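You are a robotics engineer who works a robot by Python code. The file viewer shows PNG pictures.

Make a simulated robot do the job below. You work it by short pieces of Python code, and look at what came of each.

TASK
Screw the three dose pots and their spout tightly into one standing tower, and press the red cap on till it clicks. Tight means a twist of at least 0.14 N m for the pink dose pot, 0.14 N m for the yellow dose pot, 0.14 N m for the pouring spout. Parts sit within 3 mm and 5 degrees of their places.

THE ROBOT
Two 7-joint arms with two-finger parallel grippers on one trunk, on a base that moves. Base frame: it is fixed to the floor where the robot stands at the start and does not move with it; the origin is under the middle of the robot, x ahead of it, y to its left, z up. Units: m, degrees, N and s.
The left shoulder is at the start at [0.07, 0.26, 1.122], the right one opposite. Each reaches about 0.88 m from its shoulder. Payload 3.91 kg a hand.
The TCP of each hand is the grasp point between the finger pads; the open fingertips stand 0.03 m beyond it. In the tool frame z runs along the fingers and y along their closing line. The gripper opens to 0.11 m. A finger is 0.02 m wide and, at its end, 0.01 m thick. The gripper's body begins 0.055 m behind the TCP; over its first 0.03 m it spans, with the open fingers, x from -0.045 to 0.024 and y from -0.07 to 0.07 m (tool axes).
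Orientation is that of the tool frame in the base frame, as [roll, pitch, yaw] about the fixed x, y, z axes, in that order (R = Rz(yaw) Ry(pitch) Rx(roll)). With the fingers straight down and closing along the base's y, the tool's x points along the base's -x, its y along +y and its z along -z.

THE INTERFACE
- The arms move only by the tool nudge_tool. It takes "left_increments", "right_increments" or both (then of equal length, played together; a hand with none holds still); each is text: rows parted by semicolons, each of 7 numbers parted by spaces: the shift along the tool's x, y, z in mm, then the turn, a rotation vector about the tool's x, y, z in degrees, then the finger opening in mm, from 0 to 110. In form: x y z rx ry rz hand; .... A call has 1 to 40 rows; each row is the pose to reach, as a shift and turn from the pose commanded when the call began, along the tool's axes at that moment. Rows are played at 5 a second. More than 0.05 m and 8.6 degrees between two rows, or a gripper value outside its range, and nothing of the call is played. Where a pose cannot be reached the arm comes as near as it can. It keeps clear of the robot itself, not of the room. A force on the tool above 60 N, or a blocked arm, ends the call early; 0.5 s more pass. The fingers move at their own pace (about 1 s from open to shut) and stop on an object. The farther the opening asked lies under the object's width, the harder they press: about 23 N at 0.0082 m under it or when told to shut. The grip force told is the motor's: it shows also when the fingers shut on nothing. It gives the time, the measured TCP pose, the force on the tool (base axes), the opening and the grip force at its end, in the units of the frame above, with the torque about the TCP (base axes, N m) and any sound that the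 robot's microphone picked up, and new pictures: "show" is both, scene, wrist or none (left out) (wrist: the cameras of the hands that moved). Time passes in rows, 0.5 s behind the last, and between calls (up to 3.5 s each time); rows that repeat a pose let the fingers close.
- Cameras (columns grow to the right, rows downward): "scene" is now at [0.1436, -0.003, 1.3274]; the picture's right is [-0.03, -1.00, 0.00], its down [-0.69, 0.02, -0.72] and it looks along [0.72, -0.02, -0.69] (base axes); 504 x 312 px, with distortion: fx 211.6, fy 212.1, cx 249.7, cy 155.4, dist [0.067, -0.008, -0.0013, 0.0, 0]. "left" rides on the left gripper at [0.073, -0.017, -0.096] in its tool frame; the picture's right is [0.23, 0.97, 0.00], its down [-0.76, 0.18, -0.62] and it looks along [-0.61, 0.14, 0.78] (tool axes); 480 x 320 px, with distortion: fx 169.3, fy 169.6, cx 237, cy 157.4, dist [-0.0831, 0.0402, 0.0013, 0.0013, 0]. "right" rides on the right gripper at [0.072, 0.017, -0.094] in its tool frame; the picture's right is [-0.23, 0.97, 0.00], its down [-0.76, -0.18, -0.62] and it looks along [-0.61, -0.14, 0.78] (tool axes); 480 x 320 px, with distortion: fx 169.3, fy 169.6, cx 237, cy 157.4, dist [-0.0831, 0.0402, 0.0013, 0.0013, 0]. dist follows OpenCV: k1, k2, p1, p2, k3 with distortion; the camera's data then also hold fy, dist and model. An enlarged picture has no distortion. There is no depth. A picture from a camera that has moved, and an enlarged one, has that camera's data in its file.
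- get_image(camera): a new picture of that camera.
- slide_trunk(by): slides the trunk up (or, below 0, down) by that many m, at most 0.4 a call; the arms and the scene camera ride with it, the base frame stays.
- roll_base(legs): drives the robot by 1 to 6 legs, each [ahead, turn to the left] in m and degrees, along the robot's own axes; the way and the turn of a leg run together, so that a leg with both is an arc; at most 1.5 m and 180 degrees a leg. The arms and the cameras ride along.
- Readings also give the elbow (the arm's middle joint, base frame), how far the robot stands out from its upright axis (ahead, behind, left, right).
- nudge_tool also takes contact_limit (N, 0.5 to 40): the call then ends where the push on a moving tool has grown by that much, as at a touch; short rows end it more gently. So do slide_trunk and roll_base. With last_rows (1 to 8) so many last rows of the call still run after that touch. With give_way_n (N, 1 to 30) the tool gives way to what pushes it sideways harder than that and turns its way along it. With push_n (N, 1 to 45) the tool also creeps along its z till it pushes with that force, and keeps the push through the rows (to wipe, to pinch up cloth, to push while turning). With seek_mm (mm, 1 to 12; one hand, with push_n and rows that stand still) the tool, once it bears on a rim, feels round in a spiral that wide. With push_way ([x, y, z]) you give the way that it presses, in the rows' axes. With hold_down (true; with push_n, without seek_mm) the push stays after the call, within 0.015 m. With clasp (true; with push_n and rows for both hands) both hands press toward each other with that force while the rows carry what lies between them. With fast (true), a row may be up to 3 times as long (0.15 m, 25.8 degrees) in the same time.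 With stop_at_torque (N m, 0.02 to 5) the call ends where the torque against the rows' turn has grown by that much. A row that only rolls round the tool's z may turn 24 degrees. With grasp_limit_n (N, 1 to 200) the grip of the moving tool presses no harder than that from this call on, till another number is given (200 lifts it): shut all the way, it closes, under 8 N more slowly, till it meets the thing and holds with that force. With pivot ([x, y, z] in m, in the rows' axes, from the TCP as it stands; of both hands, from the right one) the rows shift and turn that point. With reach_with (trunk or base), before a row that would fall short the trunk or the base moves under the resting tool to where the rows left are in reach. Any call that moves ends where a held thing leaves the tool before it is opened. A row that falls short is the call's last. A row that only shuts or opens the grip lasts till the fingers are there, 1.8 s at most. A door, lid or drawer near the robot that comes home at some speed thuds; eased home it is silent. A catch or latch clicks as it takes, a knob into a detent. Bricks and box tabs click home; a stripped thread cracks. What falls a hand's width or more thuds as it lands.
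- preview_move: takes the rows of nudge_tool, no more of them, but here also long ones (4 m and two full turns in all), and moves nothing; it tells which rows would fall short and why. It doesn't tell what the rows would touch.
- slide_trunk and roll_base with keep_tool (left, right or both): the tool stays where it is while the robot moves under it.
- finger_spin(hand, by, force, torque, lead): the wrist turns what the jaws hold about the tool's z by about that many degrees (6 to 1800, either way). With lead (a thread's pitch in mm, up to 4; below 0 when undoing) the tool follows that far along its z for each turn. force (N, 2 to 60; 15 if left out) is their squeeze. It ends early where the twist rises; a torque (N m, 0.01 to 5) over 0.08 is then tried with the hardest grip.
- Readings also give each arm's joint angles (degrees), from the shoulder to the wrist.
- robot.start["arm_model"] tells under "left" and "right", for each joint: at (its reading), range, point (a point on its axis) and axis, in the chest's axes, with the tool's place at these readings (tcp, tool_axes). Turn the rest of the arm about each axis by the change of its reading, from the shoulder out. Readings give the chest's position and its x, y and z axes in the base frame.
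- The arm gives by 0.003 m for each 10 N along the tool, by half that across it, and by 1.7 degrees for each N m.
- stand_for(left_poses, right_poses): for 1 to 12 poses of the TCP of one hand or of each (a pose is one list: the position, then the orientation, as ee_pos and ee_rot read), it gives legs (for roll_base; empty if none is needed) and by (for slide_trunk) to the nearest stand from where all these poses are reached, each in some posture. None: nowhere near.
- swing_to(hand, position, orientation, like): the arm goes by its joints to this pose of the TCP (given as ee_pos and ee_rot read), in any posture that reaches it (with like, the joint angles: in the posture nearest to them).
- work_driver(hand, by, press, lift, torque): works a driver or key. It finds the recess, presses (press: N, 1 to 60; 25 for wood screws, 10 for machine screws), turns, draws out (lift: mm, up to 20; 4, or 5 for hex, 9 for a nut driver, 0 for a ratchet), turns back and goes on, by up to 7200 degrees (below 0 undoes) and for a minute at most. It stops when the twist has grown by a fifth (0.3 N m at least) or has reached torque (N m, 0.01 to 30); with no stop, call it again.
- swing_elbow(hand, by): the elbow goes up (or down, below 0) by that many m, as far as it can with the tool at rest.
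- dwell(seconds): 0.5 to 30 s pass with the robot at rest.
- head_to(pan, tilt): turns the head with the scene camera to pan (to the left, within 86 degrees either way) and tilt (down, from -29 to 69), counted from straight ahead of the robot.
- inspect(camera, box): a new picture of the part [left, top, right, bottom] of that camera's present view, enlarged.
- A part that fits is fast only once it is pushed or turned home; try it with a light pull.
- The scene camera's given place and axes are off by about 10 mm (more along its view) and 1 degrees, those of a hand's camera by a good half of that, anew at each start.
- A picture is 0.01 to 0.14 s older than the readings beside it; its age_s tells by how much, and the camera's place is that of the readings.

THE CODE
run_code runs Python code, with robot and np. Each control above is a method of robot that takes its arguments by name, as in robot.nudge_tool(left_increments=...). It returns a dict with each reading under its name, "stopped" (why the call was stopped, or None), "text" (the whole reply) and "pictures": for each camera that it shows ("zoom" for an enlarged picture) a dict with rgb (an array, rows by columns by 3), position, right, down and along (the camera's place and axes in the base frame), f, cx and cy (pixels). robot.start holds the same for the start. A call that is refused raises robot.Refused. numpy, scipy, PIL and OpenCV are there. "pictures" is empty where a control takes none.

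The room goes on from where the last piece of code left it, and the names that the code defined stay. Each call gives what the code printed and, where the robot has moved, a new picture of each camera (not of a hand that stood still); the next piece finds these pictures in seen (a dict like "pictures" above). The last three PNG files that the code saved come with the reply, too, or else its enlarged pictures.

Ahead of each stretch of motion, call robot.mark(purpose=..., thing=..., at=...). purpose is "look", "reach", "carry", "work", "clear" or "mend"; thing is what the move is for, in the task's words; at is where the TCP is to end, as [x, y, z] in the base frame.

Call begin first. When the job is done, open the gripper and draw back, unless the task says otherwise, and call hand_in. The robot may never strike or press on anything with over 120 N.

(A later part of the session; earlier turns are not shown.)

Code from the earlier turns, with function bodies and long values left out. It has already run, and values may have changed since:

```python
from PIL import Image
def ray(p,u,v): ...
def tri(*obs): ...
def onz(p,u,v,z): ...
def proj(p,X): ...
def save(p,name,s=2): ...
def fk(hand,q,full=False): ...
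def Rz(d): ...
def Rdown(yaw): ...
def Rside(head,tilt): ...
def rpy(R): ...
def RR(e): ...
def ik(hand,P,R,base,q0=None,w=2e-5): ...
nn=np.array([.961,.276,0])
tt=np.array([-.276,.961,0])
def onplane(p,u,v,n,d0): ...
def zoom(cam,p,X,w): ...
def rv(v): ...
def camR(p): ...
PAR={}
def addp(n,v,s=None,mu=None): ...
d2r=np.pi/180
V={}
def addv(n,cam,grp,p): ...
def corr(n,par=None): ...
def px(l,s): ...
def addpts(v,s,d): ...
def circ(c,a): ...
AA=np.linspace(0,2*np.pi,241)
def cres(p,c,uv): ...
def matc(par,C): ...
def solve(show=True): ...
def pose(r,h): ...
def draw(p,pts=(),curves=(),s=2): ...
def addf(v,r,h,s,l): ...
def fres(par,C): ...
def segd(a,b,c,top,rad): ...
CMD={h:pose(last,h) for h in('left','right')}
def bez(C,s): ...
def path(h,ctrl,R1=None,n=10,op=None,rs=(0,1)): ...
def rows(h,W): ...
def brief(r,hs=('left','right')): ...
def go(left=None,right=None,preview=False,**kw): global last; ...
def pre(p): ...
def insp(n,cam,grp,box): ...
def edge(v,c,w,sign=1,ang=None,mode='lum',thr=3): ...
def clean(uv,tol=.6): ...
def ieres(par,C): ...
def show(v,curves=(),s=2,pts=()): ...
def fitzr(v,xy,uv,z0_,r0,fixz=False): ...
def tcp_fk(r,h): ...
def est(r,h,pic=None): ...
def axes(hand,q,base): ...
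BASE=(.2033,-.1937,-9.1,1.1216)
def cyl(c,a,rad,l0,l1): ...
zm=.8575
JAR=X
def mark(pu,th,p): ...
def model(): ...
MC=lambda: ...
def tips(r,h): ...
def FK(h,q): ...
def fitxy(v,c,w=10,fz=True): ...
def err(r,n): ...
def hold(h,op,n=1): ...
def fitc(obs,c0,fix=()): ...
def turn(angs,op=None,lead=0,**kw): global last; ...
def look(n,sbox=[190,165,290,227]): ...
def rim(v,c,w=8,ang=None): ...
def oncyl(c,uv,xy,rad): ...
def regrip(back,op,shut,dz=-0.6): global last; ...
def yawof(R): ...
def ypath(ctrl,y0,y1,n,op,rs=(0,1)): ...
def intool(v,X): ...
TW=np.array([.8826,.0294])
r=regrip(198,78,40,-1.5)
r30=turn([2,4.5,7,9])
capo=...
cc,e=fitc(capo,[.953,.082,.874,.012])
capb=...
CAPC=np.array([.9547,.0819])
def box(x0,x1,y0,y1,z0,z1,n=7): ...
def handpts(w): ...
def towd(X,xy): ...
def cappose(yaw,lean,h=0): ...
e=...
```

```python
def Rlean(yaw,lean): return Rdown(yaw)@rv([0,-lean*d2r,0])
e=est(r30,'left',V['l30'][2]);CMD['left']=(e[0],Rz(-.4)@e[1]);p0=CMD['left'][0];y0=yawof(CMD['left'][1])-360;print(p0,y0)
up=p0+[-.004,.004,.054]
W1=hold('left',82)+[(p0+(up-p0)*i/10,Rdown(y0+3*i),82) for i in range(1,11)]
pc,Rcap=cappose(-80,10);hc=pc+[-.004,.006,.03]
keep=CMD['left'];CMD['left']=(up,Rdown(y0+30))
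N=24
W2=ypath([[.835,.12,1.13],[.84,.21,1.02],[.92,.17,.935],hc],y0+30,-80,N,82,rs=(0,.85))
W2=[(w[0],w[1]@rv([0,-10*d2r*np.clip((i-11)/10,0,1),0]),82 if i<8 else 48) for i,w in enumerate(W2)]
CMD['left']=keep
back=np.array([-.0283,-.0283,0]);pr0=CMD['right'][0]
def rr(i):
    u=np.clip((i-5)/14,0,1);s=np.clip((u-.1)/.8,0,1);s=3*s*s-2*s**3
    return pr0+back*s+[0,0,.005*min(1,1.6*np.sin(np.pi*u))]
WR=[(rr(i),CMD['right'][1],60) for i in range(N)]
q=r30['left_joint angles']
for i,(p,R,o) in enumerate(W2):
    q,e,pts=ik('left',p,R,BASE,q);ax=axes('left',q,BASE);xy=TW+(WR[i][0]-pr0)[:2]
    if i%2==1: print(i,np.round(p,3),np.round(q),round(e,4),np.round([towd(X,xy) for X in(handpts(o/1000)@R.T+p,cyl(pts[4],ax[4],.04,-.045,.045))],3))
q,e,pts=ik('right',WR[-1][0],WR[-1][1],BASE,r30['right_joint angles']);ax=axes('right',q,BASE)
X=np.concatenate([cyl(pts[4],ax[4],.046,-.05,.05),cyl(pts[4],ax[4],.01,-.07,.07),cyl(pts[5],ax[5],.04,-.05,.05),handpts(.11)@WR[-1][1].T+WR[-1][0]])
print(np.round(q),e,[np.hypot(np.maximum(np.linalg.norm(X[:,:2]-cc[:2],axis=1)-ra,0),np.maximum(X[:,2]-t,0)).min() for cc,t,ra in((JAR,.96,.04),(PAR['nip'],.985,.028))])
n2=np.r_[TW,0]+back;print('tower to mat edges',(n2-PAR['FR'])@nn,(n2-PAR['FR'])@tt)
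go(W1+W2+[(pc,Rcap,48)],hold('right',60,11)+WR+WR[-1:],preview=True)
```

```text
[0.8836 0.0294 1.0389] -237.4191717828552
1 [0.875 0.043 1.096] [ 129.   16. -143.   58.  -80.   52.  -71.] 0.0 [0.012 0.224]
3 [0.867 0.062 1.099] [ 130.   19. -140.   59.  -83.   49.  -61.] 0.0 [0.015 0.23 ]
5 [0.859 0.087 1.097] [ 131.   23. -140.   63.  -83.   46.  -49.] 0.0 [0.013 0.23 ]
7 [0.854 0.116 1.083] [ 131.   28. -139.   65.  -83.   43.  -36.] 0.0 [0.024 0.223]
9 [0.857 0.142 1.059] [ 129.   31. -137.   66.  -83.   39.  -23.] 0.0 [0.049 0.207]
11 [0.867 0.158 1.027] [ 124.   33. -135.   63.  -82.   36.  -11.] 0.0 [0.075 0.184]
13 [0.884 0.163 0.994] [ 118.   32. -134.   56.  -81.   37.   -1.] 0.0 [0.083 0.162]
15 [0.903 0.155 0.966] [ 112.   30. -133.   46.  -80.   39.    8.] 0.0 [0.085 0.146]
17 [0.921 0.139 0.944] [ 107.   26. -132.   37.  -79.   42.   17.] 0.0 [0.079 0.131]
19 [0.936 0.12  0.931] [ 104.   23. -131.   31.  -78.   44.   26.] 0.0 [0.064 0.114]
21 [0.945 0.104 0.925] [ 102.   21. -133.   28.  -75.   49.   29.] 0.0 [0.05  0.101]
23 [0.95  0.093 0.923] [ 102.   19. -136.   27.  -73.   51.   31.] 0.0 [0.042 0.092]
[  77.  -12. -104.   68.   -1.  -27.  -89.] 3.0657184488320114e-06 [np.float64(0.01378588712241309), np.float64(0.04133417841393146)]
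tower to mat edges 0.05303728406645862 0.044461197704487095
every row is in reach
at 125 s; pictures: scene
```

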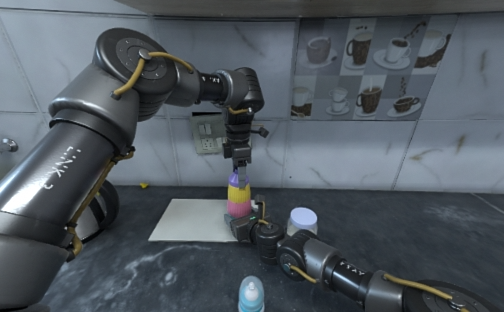

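```python
pc,Rcap=cappose(-74,12);hc=pc+[-.007,.007,.028]
keep=CMD['left'];CMD['left']=(up,Rdown(y0+30))
W2=ypath([[.815,.11,1.135],[.82,.21,1.02],[.91,.17,.93],hc],y0+30,-74,N,82,rs=(0,.85))
W2=[(w[0],w[1]@rv([0,-12*d2r*np.clip((i-12)/9,0,1),0]),82 if i<8 else 48) for i,w in enumerate(W2)]
CMD['left']=keep
back=np.array([-.033,-.023,0]);WR=[(rr(i),CMD['right'][1],60) for i in range(N)]
q=r30['left_joint angles'];ok=True
for i,(p,R,o) in enumerate(W2+[(pc,Rcap,48)]):
    q,e,pts=ik('left',p,R,BASE,q);xy=TW+(WR[min(i,N-1)][0]-pr0)[:2];d=towd(handpts(o/1000)@R.T+p,xy);ok&=(e<5e-4) and d>(.009 if i<8 else .025)
    if i%3==0: print(i,np.round(p,3),np.round(q),round(e,4),round(d,3))
txt=robot.preview_move(left_increments=rows('left',W1+W2+[(pc,Rcap,48)]),right_increments=rows('right',hold('right',60,11)+WR+WR[-1:]))['text'];print(txt,ok)
if ok and 'every row' in txt:
    mark('clear','pouring spout',up)
    r=go(W1,contact_limit=8)
    if not r['stopped']:
        mark('reach','red cap',hc)
        r31=go(W2,WR)
        insp('l31','left','L31',[165,70,315,170]);insp('r31','right','R31',[80,0,380,200]);insp('s31','scene','S31',[170,140,330,240]);err(r31,'31')
        Image.fromarray(show('l31',[circ([.9547,.0819,.8731,.0132],AA[::6])],3)).save('a.png');save(V['s31'][2],'b.png',3)
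```

```text
0 [0.877 0.037 1.095] [ 129.   15. -144.   58.  -79.   53.  -74.] 0.0 0.011
3 [0.861 0.059 1.101] [ 131.   20. -139.   62.  -83.   47.  -58.] 0.0 0.017
6 [0.844 0.099 1.093] [ 133.   27. -137.   69.  -83.   43.  -37.] 0.0 0.015
9 [0.842 0.139 1.059] [ 130.   34. -135.   72.  -83.   37.  -16.] 0.0 0.049
12 [0.86  0.16  1.009] [ 123.   36. -133.   67.  -81.   32.    3.] 0.0 0.08
15 [0.892 0.155 0.963] [ 114.   33. -130.   54.  -79.   35.   18.] 0.0 0.078
18 [0.921 0.131 0.934] [ 107.   30. -126.   43.  -77.   37.   32.] 0.0 0.067
21 [0.94  0.105 0.923] [ 104.   27. -123.   38.  -74.   38.   39.] 0.0 0.043
24 [0.953 0.088 0.893] [  99.   23. -127.   32.  -70.   42.   40.] 0.0 0.032
every row is in reach True
t 128.8 stopped None chest [0.2037, -0.1935, 1.1222]
left [0.8787, 0.0344, 1.0927] [179.9, -0.1, -27.5] F [0.3, 0.3, -0.4] M [-0.02, -0.02, -0.03] w 0.0819 0.1 q [129.0, 14.8, -144.6, 57.9, -76.7, 53.3, -77.9] el [0.6256, 0.0849, 1.3355] cmd [0.8796 0.0334 1.0929]
right [0.8702, 0.0178, 0.8886] [179.6, -72.0, 44.2] F [-0.2, -1.4, 1.5] M [0.09, 0.04, -0.05] w 0.0801 13.1 q [76.2, -18.6, -103.3, 53.4, -2.3, -20.6, -89.1] el [0.5908, -0.363, 1.0332] cmd [0.8703 0.0183 0.8881]
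  | left joints allow a turn about the tool's z of: [90.0, -250.0]
  | stops so far: 2, the hardest at 64 N
t 133.9 stopped None chest [0.2036, -0.1937, 1.1227]
left [0.9463, 0.0955, 0.9207] [179.8, 11.9, 105.8] F [0.1, 0.6, 0.3] M [-0.01, 0.0, -0.02] w 0.0482 0.0 q [103.0, 24.5, -125.9, 35.8, -72.7, 40.8, 39.9] el [0.6801, 0.1303, 1.1853] cmd [0.946  0.0949 0.9209]
right [0.8364, -0.0043, 0.8893] [179.7, -72.0, 44.2] F [0.0, 0.1, 0.1] M [0.03, 0.08, 0.01] w 0.0801 13.3 q [76.7, -12.2, -103.9, 68.3, -1.1, -29.1, -89.4] el [0.5944, -0.4084, 1.0315] cmd [ 0.8373 -0.0047  0.8881]
  | left joints allow a turn about the tool's z of: [230.0, -150.0]
  | right joints allow a turn about the tool's z of: [110.0, -120.0]
  | stops so far: 2, the hardest at 64 N
left est [0.9463 0.0949 0.9207] -cmd [ 0.0003  0.     -0.0002] [ 0.1941 -0.105  -0.1761]
right est [ 0.8369 -0.0046  0.8884] -cmd [-0.0004  0.0001  0.0003] [-0.039  -0.0777 -1.0222]
at 134 s; pictures: scene, right, left, a.png, b.png
```

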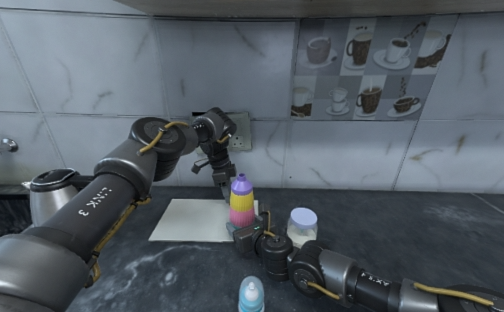

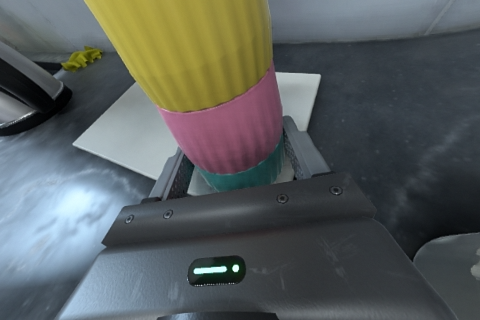

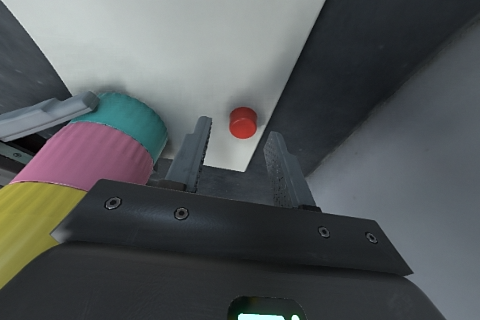

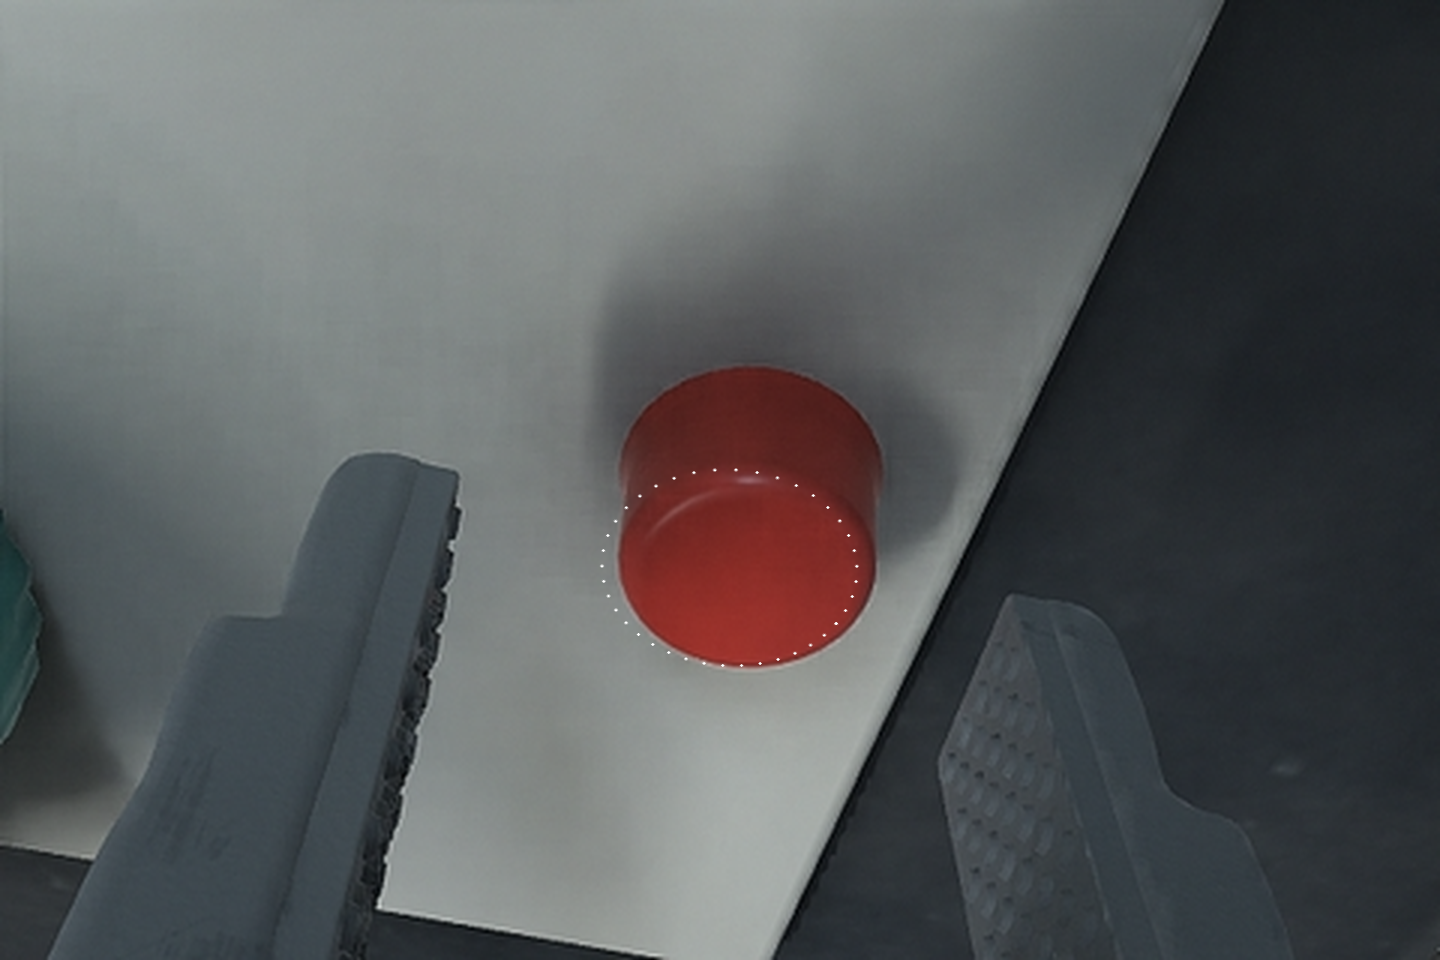

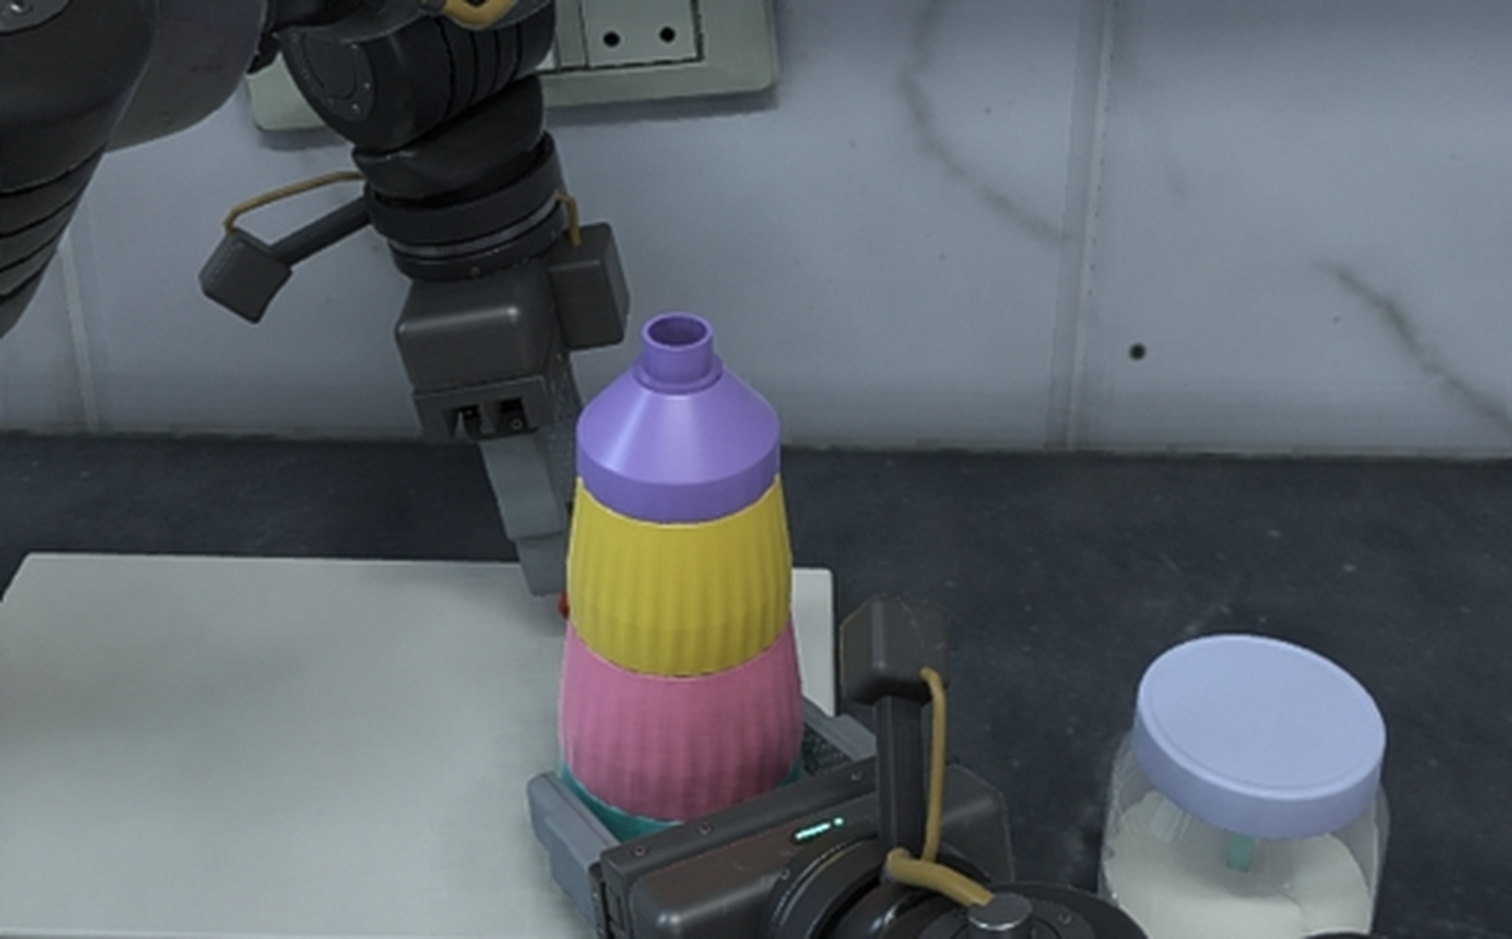

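```python
cb=fitc(dict(l31=px([(619,470),(635,420),(680,381),(750,365),(820,384),(866,425),(883,470)],3)),[.955,.082,.8577,.0143],(2,))
ct=fitc(dict(l31=px([(619,555),(640,615),(690,655),(750,666),(810,652),(856,615),(876,560)],3)),[.955,.082,.8725,.0135],(2,));print(cb,ct)
d=intool('l31',np.r_[(cb[0][:2]+ct[0][:2])/2,.8577])-[0,.0012,0];Xc=CMD['left'][0]+CMD['left'][1]@d;print('cap foot in commanded terms',Xc)
insp('s31n','scene','S31',[199,155,283,207]);NZ=fitxy('s31n',[.8495,.007,1.053,.0103],6);print('nozzle',NZ[::2])
CAPC=Xc[:2];pc,Rcap=cappose(-74,12,-.001);print(pc)
mark('reach','red cap',pc)
r32=go(path('left',[pc+[0,0,.016],pc],None,8,48),contact_limit=4)
if not r32['stopped']:
    r32=go(hold('left',14),grasp_limit_n=23)
insp('l32','left','L32',[180,90,300,170]);err(r32,'32');save(V['l32'][2],'a.png',3)
```

```text
(array([0.9562, 0.0828, 0.8577, 0.0144]), np.float64(0.26)) (array([0.9564, 0.0826, 0.8725, 0.0133]), np.float64(0.51))
cap foot in commanded terms [0.9546 0.0827 0.8584]
nozzle (array([0.8497, 0.0089, 1.053 , 0.0103]), np.float64(0.09995119834762546))
[0.9529 0.0887 0.8919]
t 136.0 stopped None chest [0.2025, -0.1932, 1.1216]
left [0.9534, 0.0907, 0.8914] [179.8, 11.9, 105.8] F [-0.5, 0.8, 0.0] M [-0.01, 0.0, 0.01] w 0.0482 0.0 q [100.2, 22.8, -129.1, 33.8, -67.6, 43.4, 42.5] el [0.6834, 0.1236, 1.1665] cmd [0.9529 0.0887 0.8919]
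right [0.8364, -0.0042, 0.8893] [179.9, -72.1, 44.1] F [0.6, -0.1, 1.1] M [0.06, 0.03, 0.02] w 0.0801 13.9 q [76.9, -12.1, -103.7, 68.5, -1.3, -29.2, -89.3] el [0.5939, -0.4071, 1.0327] cmd [ 0.8373 -0.0047  0.8881]
  | left joints allow a turn about the tool's z of: [230.0, -140.0]
  | stops so far: 2, the hardest at 64 N
t 136.7 stopped None chest [0.2024, -0.1931, 1.1216]
left [0.9536, 0.0908, 0.8911] [179.8, 11.9, 105.8] F [-0.7, -1.2, 0.1] M [0.02, 0.03, 0.0] w 0.0269 22.8 q [100.2, 22.8, -129.3, 33.7, -67.6, 43.5, 42.5] el [0.6851, 0.1211, 1.1687] cmd [0.9529 0.0887 0.8919]
right [0.8364, -0.0042, 0.8893] [179.8, -72.1, 44.1] F [-0.2, 0.9, 1.0] M [0.04, 0.04, 0.01] w 0.0801 13.5 q [76.9, -12.1, -103.7, 68.5, -1.3, -29.2, -89.3] el [0.5939, -0.4071, 1.0327] cmd [ 0.8373 -0.0047  0.8881]
  | left_mean force: [0.02, -0.2, -0.05]
  | right_mean force: [0.03, -0.15, 0.7]
  | left joints allow a turn about the tool's z of: [230.0, -140.0]
  | stops so far: 2, the hardest at 64 N
left est [0.9531 0.0906 0.8916] -cmd [ 0.0002  0.0018 -0.0003] [ 0.175  -0.1048 -0.1272]
right est [ 0.8364 -0.0043  0.8895] -cmd [-0.001   0.0004  0.0014] [ 0.0249 -0.1189 -1.049 ]
at 137 s; pictures: scene, left, a.png
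```

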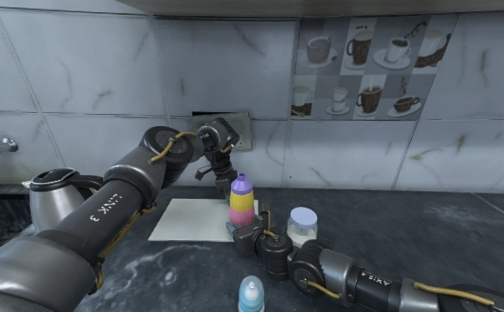

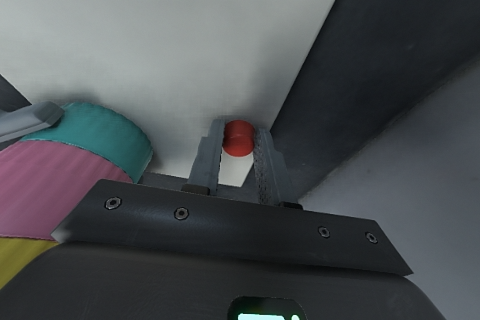

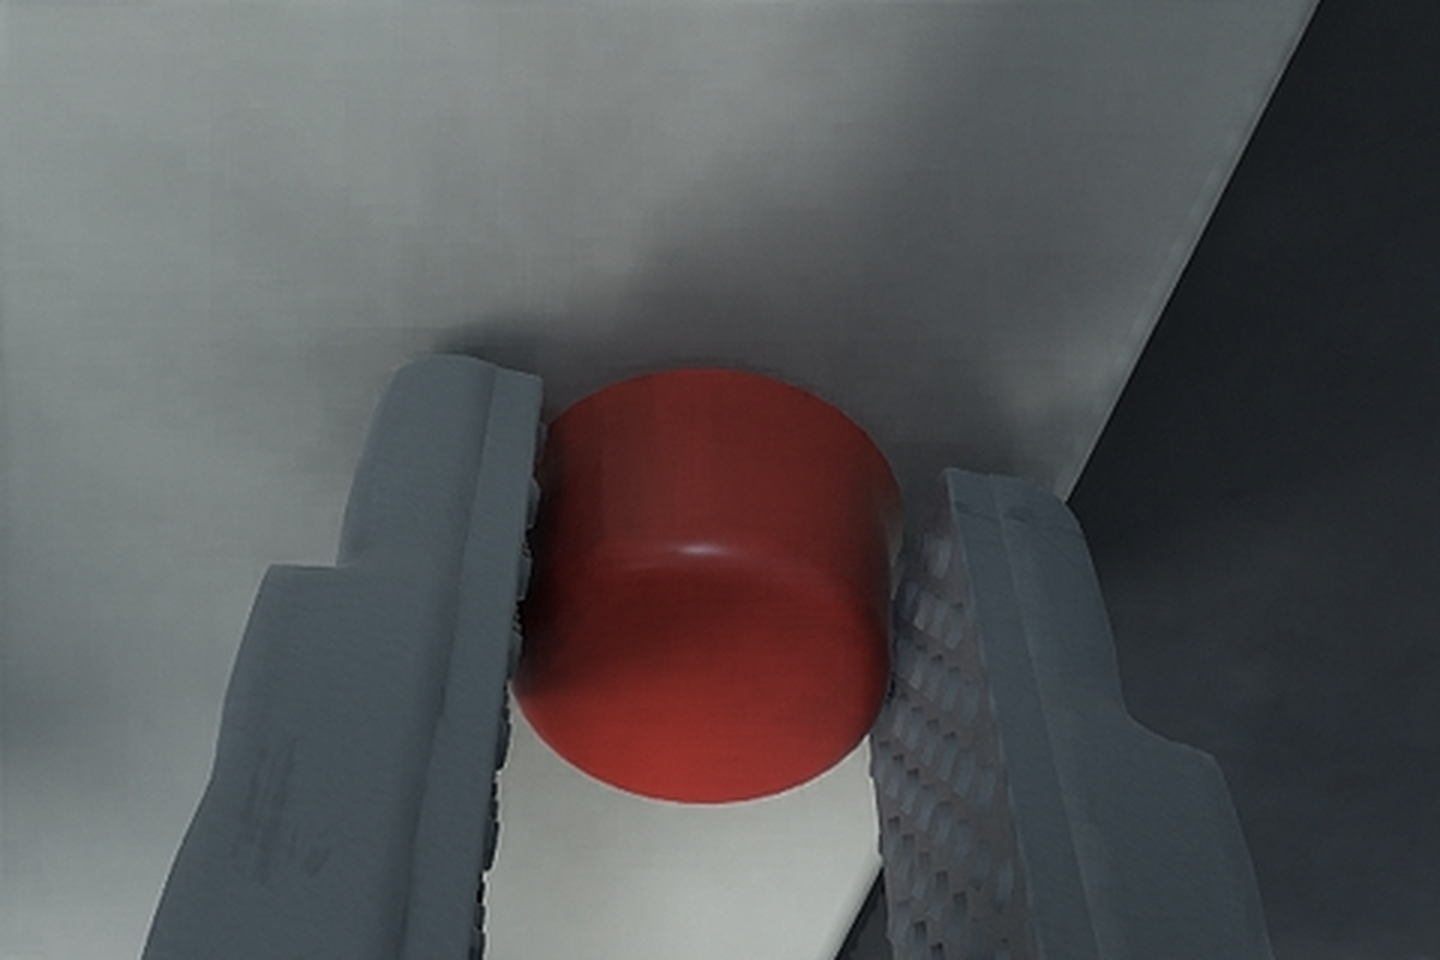

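```python
cb=fitc(dict(l32=px([(555,418),(610,383),(700,367),(780,380),(850,420),(895,480),(902,530)],3)),[.955,.082,.8577,.0144],(2,));print(cb)
dcap=intool('l32',cb[0])-[0,.0012,0];print(dcap)
e=est(r32,'left',V['l32'][2]);CMD['left']=(e[0]-[0,.0008,0],CMD['left'][1]);pc=CMD['left'][0]
NZT=np.array([.8497,.0085,1.0535]);Rp=Rlean(-10,12);hov=NZT+[0,0,.016]-Rp@dcap;print(hov)
N=22
W=ypath([pc+[-.012,.012,.07],[.86,.17,1.10],hov+[-.005,.05,.05],hov],-74,-10,N,14,rs=(.25,.9))
W=[(w[0],w[1]@rv([0,-12*d2r,0]),14) for w in W]
q=r32['left_joint angles'];ok=True
for i,(p,R,o) in enumerate(W):
    q,e,pts=ik('left',p,R,BASE,q);d=towd(np.vstack([handpts(.027)@R.T+p,circ(np.r_[p+R@dcap,.0144],AA[::10])]),NZT[:2]);ok&=(e<5e-4) and d>(.024 if i<N-4 else .012)
    if i%2==1: print(i,np.round(p,3),np.round(q),round(e,4),round(d,3),np.round(pts[3:5,2],2))
txt=robot.preview_move(left_increments=rows('left',W))['text'];print(txt,ok)
if ok and 'every row' in txt:
    mark('carry','red cap',hov)
    r33=go(W)
    insp('l33','left','L33',[180,80,300,160]);insp('s33','scene','S33',[199,145,283,197]);err(r33,'33')
    save(V['l33'][2],'a.png',3);save(V['s33'][2],'b.png',3)
```

```text
(array([0.958 , 0.0825, 0.8577, 0.0146]), np.float64(0.2))
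[-0.0007  0.0002  0.0338]
[0.842  0.0096 1.1024]
1 [0.95  0.092 0.904] [ 102.   24. -128.   36.  -69.   43.   42.] 0.0 0.034 [1.18 1.15]
3 [0.944 0.098 0.926] [ 105.   26. -127.   39.  -71.   41.   42.] 0.0 0.036 [1.19 1.18]
5 [0.933 0.105 0.955] [ 108.   29. -125.   44.  -75.   38.   44.] 0.0 0.04 [1.21 1.21]
7 [0.918 0.112 0.988] [ 113.   33. -120.   52.  -78.   32.   54.] 0.0 0.045 [1.23 1.24]
9 [0.901 0.115 1.024] [ 117.   37. -116.   59.  -82.   28.   65.] 0.0 0.053 [1.25 1.28]
11 [0.882 0.112 1.06 ] [ 123.   39. -117.   67.  -83.   27.   80.] 0.0 0.047 [1.28 1.31]
13 [0.864 0.098 1.093] [ 129.   38. -119.   73.  -83.   28.   96.] 0.0 0.048 [1.31 1.35]
15 [0.85  0.072 1.115] [ 132.   36. -119.   78.  -83.   28.  112.] 0.0 0.039 [1.33 1.36]
17 [0.843 0.042 1.119] [ 132.   33. -118.   81.  -83.   27.  126.] 0.0 0.032 [1.33 1.37]
19 [0.841 0.02  1.111] [ 131.   31. -116.   83.  -83.   26.  137.] 0.0 0.024 [1.33 1.36]
21 [0.842 0.01  1.102] [ 130.   31. -116.   83.  -82.   25.  138.] 0.0 0.016 [1.33 1.35]
every row is in reach True
t 141.5 stopped None chest [0.2037, -0.194, 1.1226]
left [0.8401, 0.01, 1.1016] [179.7, 12.1, 169.8] F [0.5, -0.2, -0.8] M [0.02, 0.03, -0.01] w 0.0269 22.8 q [134.5, 28.6, -125.5, 86.0, -73.4, 29.4, 141.6] el [0.5913, 0.1687, 1.3528] cmd [0.842  0.0096 1.1024]
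right [0.8365, -0.0041, 0.8892] [179.8, -72.1, 44.1] F [0.3, 0.1, 1.2] M [0.04, 0.0, 0.0] w 0.0801 13.9 q [76.7, -12.2, -103.8, 68.3, -1.1, -29.2, -89.4] el [0.5966, -0.4058, 1.0305] cmd [ 0.8373 -0.0047  0.8881]
  | left joints allow a turn about the tool's z of: [320.0, -30.0]
  | stops so far: 2, the hardest at 64 N
left est [0.841  0.0094 1.1019] -cmd [-0.001  -0.0002 -0.0005] [ 0.1914 -0.1035 -0.1577]
right est [ 0.8371 -0.0046  0.889 ] -cmd [-0.0002  0.0001  0.0009] [ 0.0396 -0.1068 -1.0807]
at 142 s; pictures: scene, left, a.png, b.png
```

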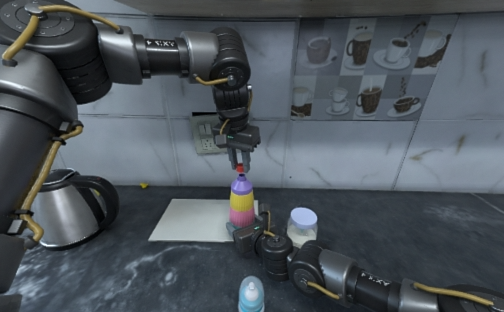

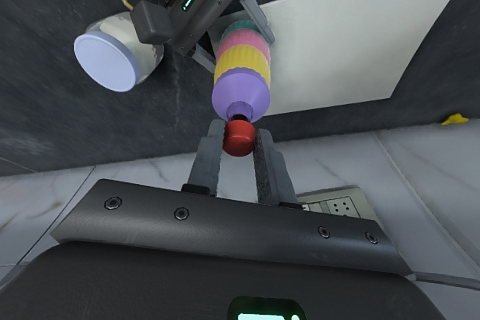

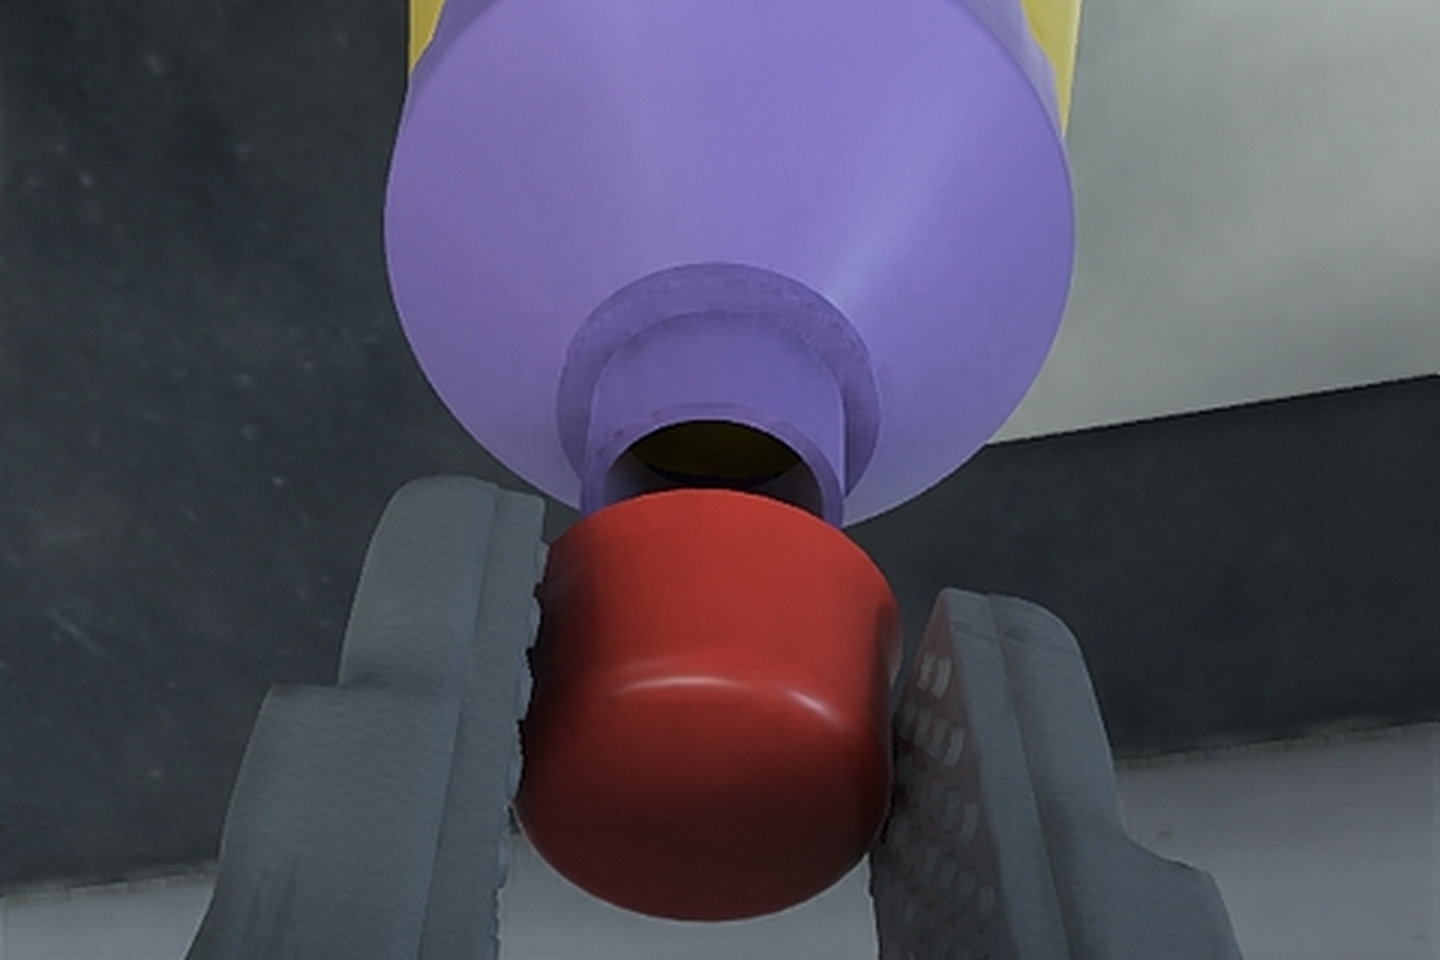

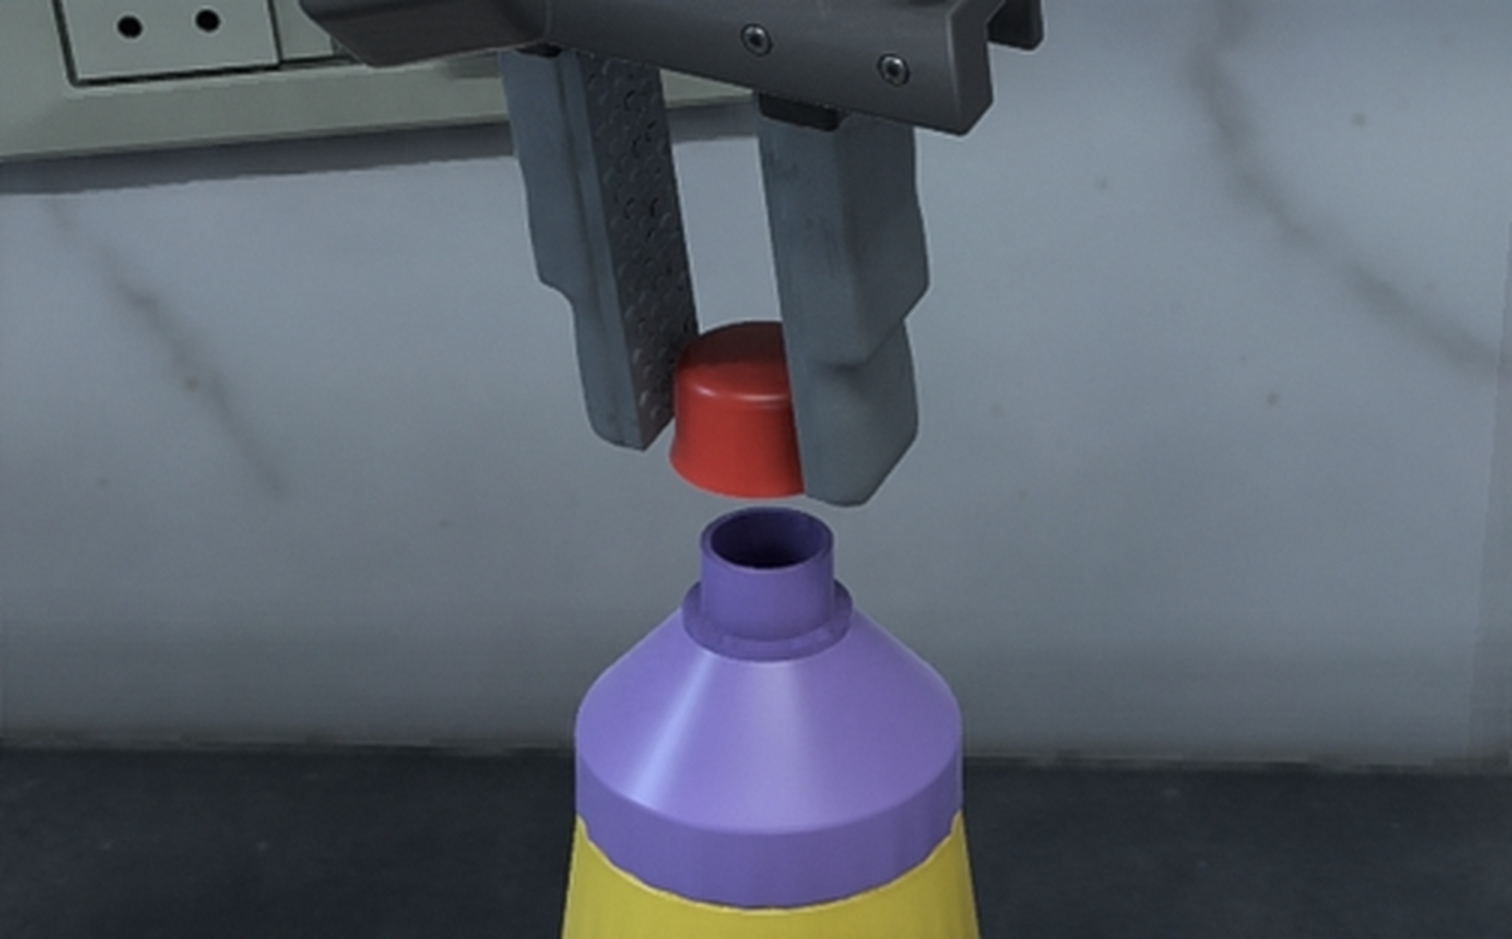

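```python
O=dict(cap=(dict(l33=px([(555,538),(610,503),(700,488),(780,501),(850,540),(895,600),(902,650)],3),s33=px([(670,458),(682,478),(715,493),(755,498),(800,492)],3)),[.849,.008,1.069,.0145]),
noz=(dict(l33=px([(603,495),(625,450),(665,426),(715,419),(770,434),(808,468),(824,510)],3),s33=px([(710,541),(730,519),(767,512),(805,520),(825,541),(805,561),(767,568),(730,561)],3)),[.849,.008,1.053,.0091]),
col=(dict(l33=px([(570,468),(556,410),(575,335),(635,281),(715,262),(800,283),(860,340),(880,415),(865,472)],3),s33=px([(697,587),(683,610),(700,635),(840,632),(853,607),(838,582)],3)),[.849,.008,1.04,.0137]),
sk=(dict(l33=px([(520,483),(440,404),(392,300),(385,210),(415,90),(480,12),(990,25),(1050,115),(1075,230),(1050,355),(985,447),(900,507)],3),s33=px([(577,740),(600,780),(660,815),(765,833),(870,815),(935,780),(961,740)],3)),[.849,.008,1.02,.0308]))
for k,(o,c0) in O.items():
    c,e=fitc(o,c0);print(k,c,e,[fitc({v:o[v]},c,(2,3))[0][:2] for v in o])
```

```text
cap [0.8508 0.0086 1.0684 0.0147] 1.04 [array([0.8508, 0.0085]), array([0.8504, 0.0099])]
noz [0.8504 0.0084 1.0529 0.0088] 0.79 [array([0.8505, 0.0083]), array([0.8499, 0.0089])]
col [0.8495 0.0082 1.0412 0.0137] 0.91 [array([0.8496, 0.0082]), array([0.8488, 0.0084])]
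sk [0.8506 0.0083 1.0192 0.0315] 0.79 [array([0.8507, 0.0082]), array([0.8501, 0.0089])]
at 142 s; pictures: none, as the robot has not moved
```

```python
h2=hov+[-.0004,-.0006,0];seat=h2-[0,0,.029]
mark('carry','red cap',seat)
r34=go([(h2-[0,0,d/1000],Rp,14) for d in(4,9,13,15.5,17.5,19.5,21,22.5,24,25.5,27,28,29)],contact_limit=4)
insp('l34','left','L34',[180,80,300,160]);insp('s34','scene','S34',[199,150,283,202]);err(r34,'34')
Image.fromarray(np.hstack([draw(V['l34'][2])[:626],draw(V['s34'][2])[:626]])).save('a.png')
```

```text
t 143.5 stopped stopped in row 7 (left hand): the force on the tool changed by as much as was asked; the commanded pose now lies on the row's line, as far along as the tool got chest [0.2036, -0.1939, 1.1226]
left [0.8397, 0.0075, 1.0862] [179.7, 12.1, 169.8] F [-0.8, 0.7, 0.1] M [0.02, -0.02, -0.01] w 0.0269 23.1 q [132.9, 29.5, -124.7, 87.8, -72.5, 27.2, 143.1] el [0.5987, 0.1726, 1.339] cmd [0.8397 0.0075 1.0862]
right [0.8365, -0.0042, 0.8892] [179.8, -72.1, 44.2] F [-0.4, 0.3, 1.0] M [0.04, 0.0, 0.0] w 0.0801 13.7 q [76.7, -12.2, -103.8, 68.3, -1.1, -29.2, -89.4] el [0.5966, -0.4058, 1.0305] cmd [ 0.8373 -0.0047  0.8881]
  | left joints allow a turn about the tool's z of: [320.0, -30.0]
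  | stops so far: 2, the hardest at 64 N
  | stopped in row 7 (left hand): the force on the tool changed by as much as was asked; the commanded pose now lies on the row's line, as far along as the tool got
left est [0.8407 0.0079 1.0858] -cmd [ 0.001   0.0004 -0.0004] [-0.1128 -0.0128 -0.0478]
right est [ 0.8371 -0.0046  0.889 ] -cmd [-0.0003  0.0001  0.001 ] [ 0.0395 -0.1097 -1.0335]
at 143 s; pictures: scene, left, a.png
```

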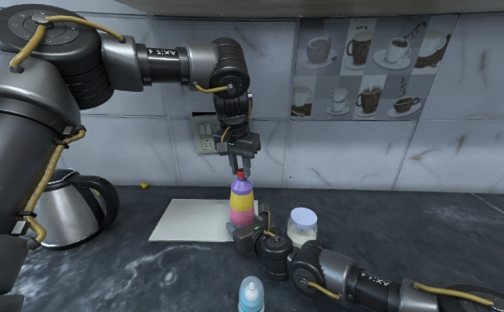

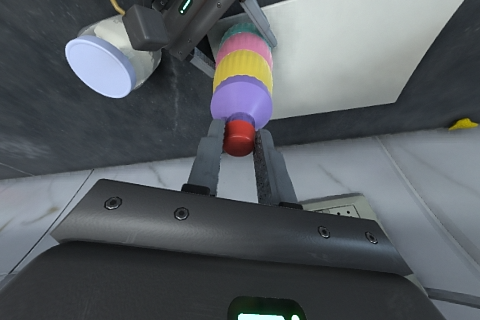

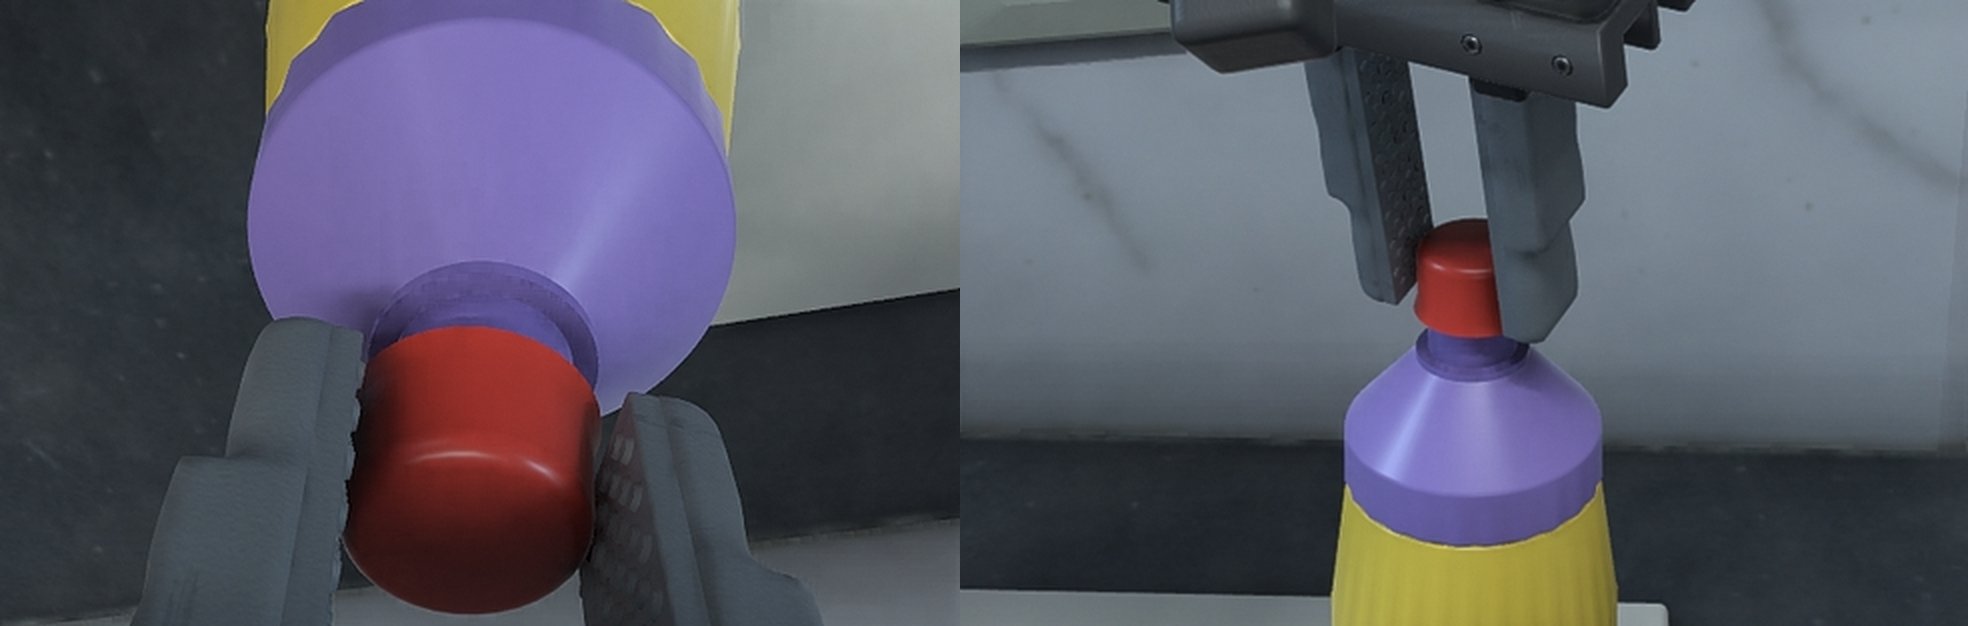

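```python
O=dict(cap=(dict(l34=px([(372,358),(407,336),(467,326),(520,334),(567,360),(596,400),(601,433)],2),s34=px([(455,310),(463,324),(485,334),(512,338),(541,334)],2)),[.849,.008,1.052,.0147]),
col=(dict(l34=px([(370,335),(390,297),(430,271),(483,261),(535,272),(578,305),(598,355),(595,385)],2),s34=px([(466,332),(457,348),(468,365),(560,362),(569,347)],2)),[.849,.008,1.0412,.0137]),
sk=(dict(l34=px([(270,315),(250,255),(248,210),(265,135),(320,66),(400,25),(490,14),(580,30),(670,85),(722,160),(736,240),(718,320)],2),s34=px([(386,434),(401,461),(441,484),(512,497),(581,485),(625,461),(642,434)],2)),[.849,.008,1.0192,.0315]))
for k,(o,c0) in O.items():
    c,e=fitc(o,c0,(3,));print(k,c,e,[fitc({v:o[v]},c,(2,3))[0][:2] for v in o])
```

```text
cap [0.848  0.0077 1.0527 0.0147] 0.55 [array([0.8479, 0.0077]), array([0.8482, 0.0073])]
col [0.8478 0.0086 1.0406 0.0137] 0.99 [array([0.8477, 0.0087]), array([0.8496, 0.0086])]
sk [0.8489 0.0087 1.0189 0.0315] 1.19 [array([0.8488, 0.0087]), array([0.8503, 0.0086])]
at 143 s; pictures: none, as the robot has not moved
```

```python
CMD['left']=(np.array([.8407,.0079,1.0858]),Rp);h3=CMD['left'][0]+[.0008,.0011,0]
mark('work','red cap',h3-[0,0,.0125])
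r35=go([(h3-[0,0,d/1000],Rp,14) for d in(-.3,.5,2,3.5,5,6.5,8,9.5,11,12.5,14,15)],contact_limit=10)
insp('l35','left','L35',[180,80,300,160]);insp('s35','scene','S35',[199,150,283,202]);err(r35,'35')
Image.fromarray(np.hstack([draw(V['l35'][2])[:626],draw(V['s35'][2])[:626]])).save('a.png')
```

```text
t 146.7 stopped stopped in row 12 (left hand): the force on the tool changed by as much as was asked; the commanded pose now lies on the row's line, as far along as the tool got chest [0.2034, -0.194, 1.1225]
left [0.8411, 0.0109, 1.0739] [179.8, 12.1, 169.8] F [-0.6, 0.0, 0.7] M [-0.04, 0.04, 0.0] w 0.0269 22.8 q [131.6, 30.0, -124.4, 88.4, -72.1, 25.9, 143.4] el [0.599, 0.1775, 1.3354] cmd [0.8411 0.0109 1.0739]
right [0.8365, -0.0042, 0.8892] [-179.7, -72.2, 43.7] F [0.7, -0.4, -0.2] M [0.04, 0.03, -0.02] w 0.0801 13.6 q [76.7, -12.2, -103.8, 68.3, -1.2, -29.1, -89.3] el [0.5966, -0.4058, 1.0305] cmd [ 0.8373 -0.0047  0.8881]
  | left joints allow a turn about the tool's z of: [320.0, -30.0]
  | heard: snap
  | stops so far: 2, the hardest at 64 N
  | stopped in row 12 (left hand): the force on the tool changed by as much as was asked; the commanded pose now lies on the row's line, as far along as the tool got
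left est [0.8418 0.0095 1.0741] -cmd [ 0.0007 -0.0014  0.0002] [ 0.0031  0.0536 -0.0702]
right est [ 0.8368 -0.0045  0.8888] -cmd [-0.0005  0.0002  0.0007] [ 0.1289 -0.0383 -1.0064]
at 147 s; pictures: scene, left, a.png
```

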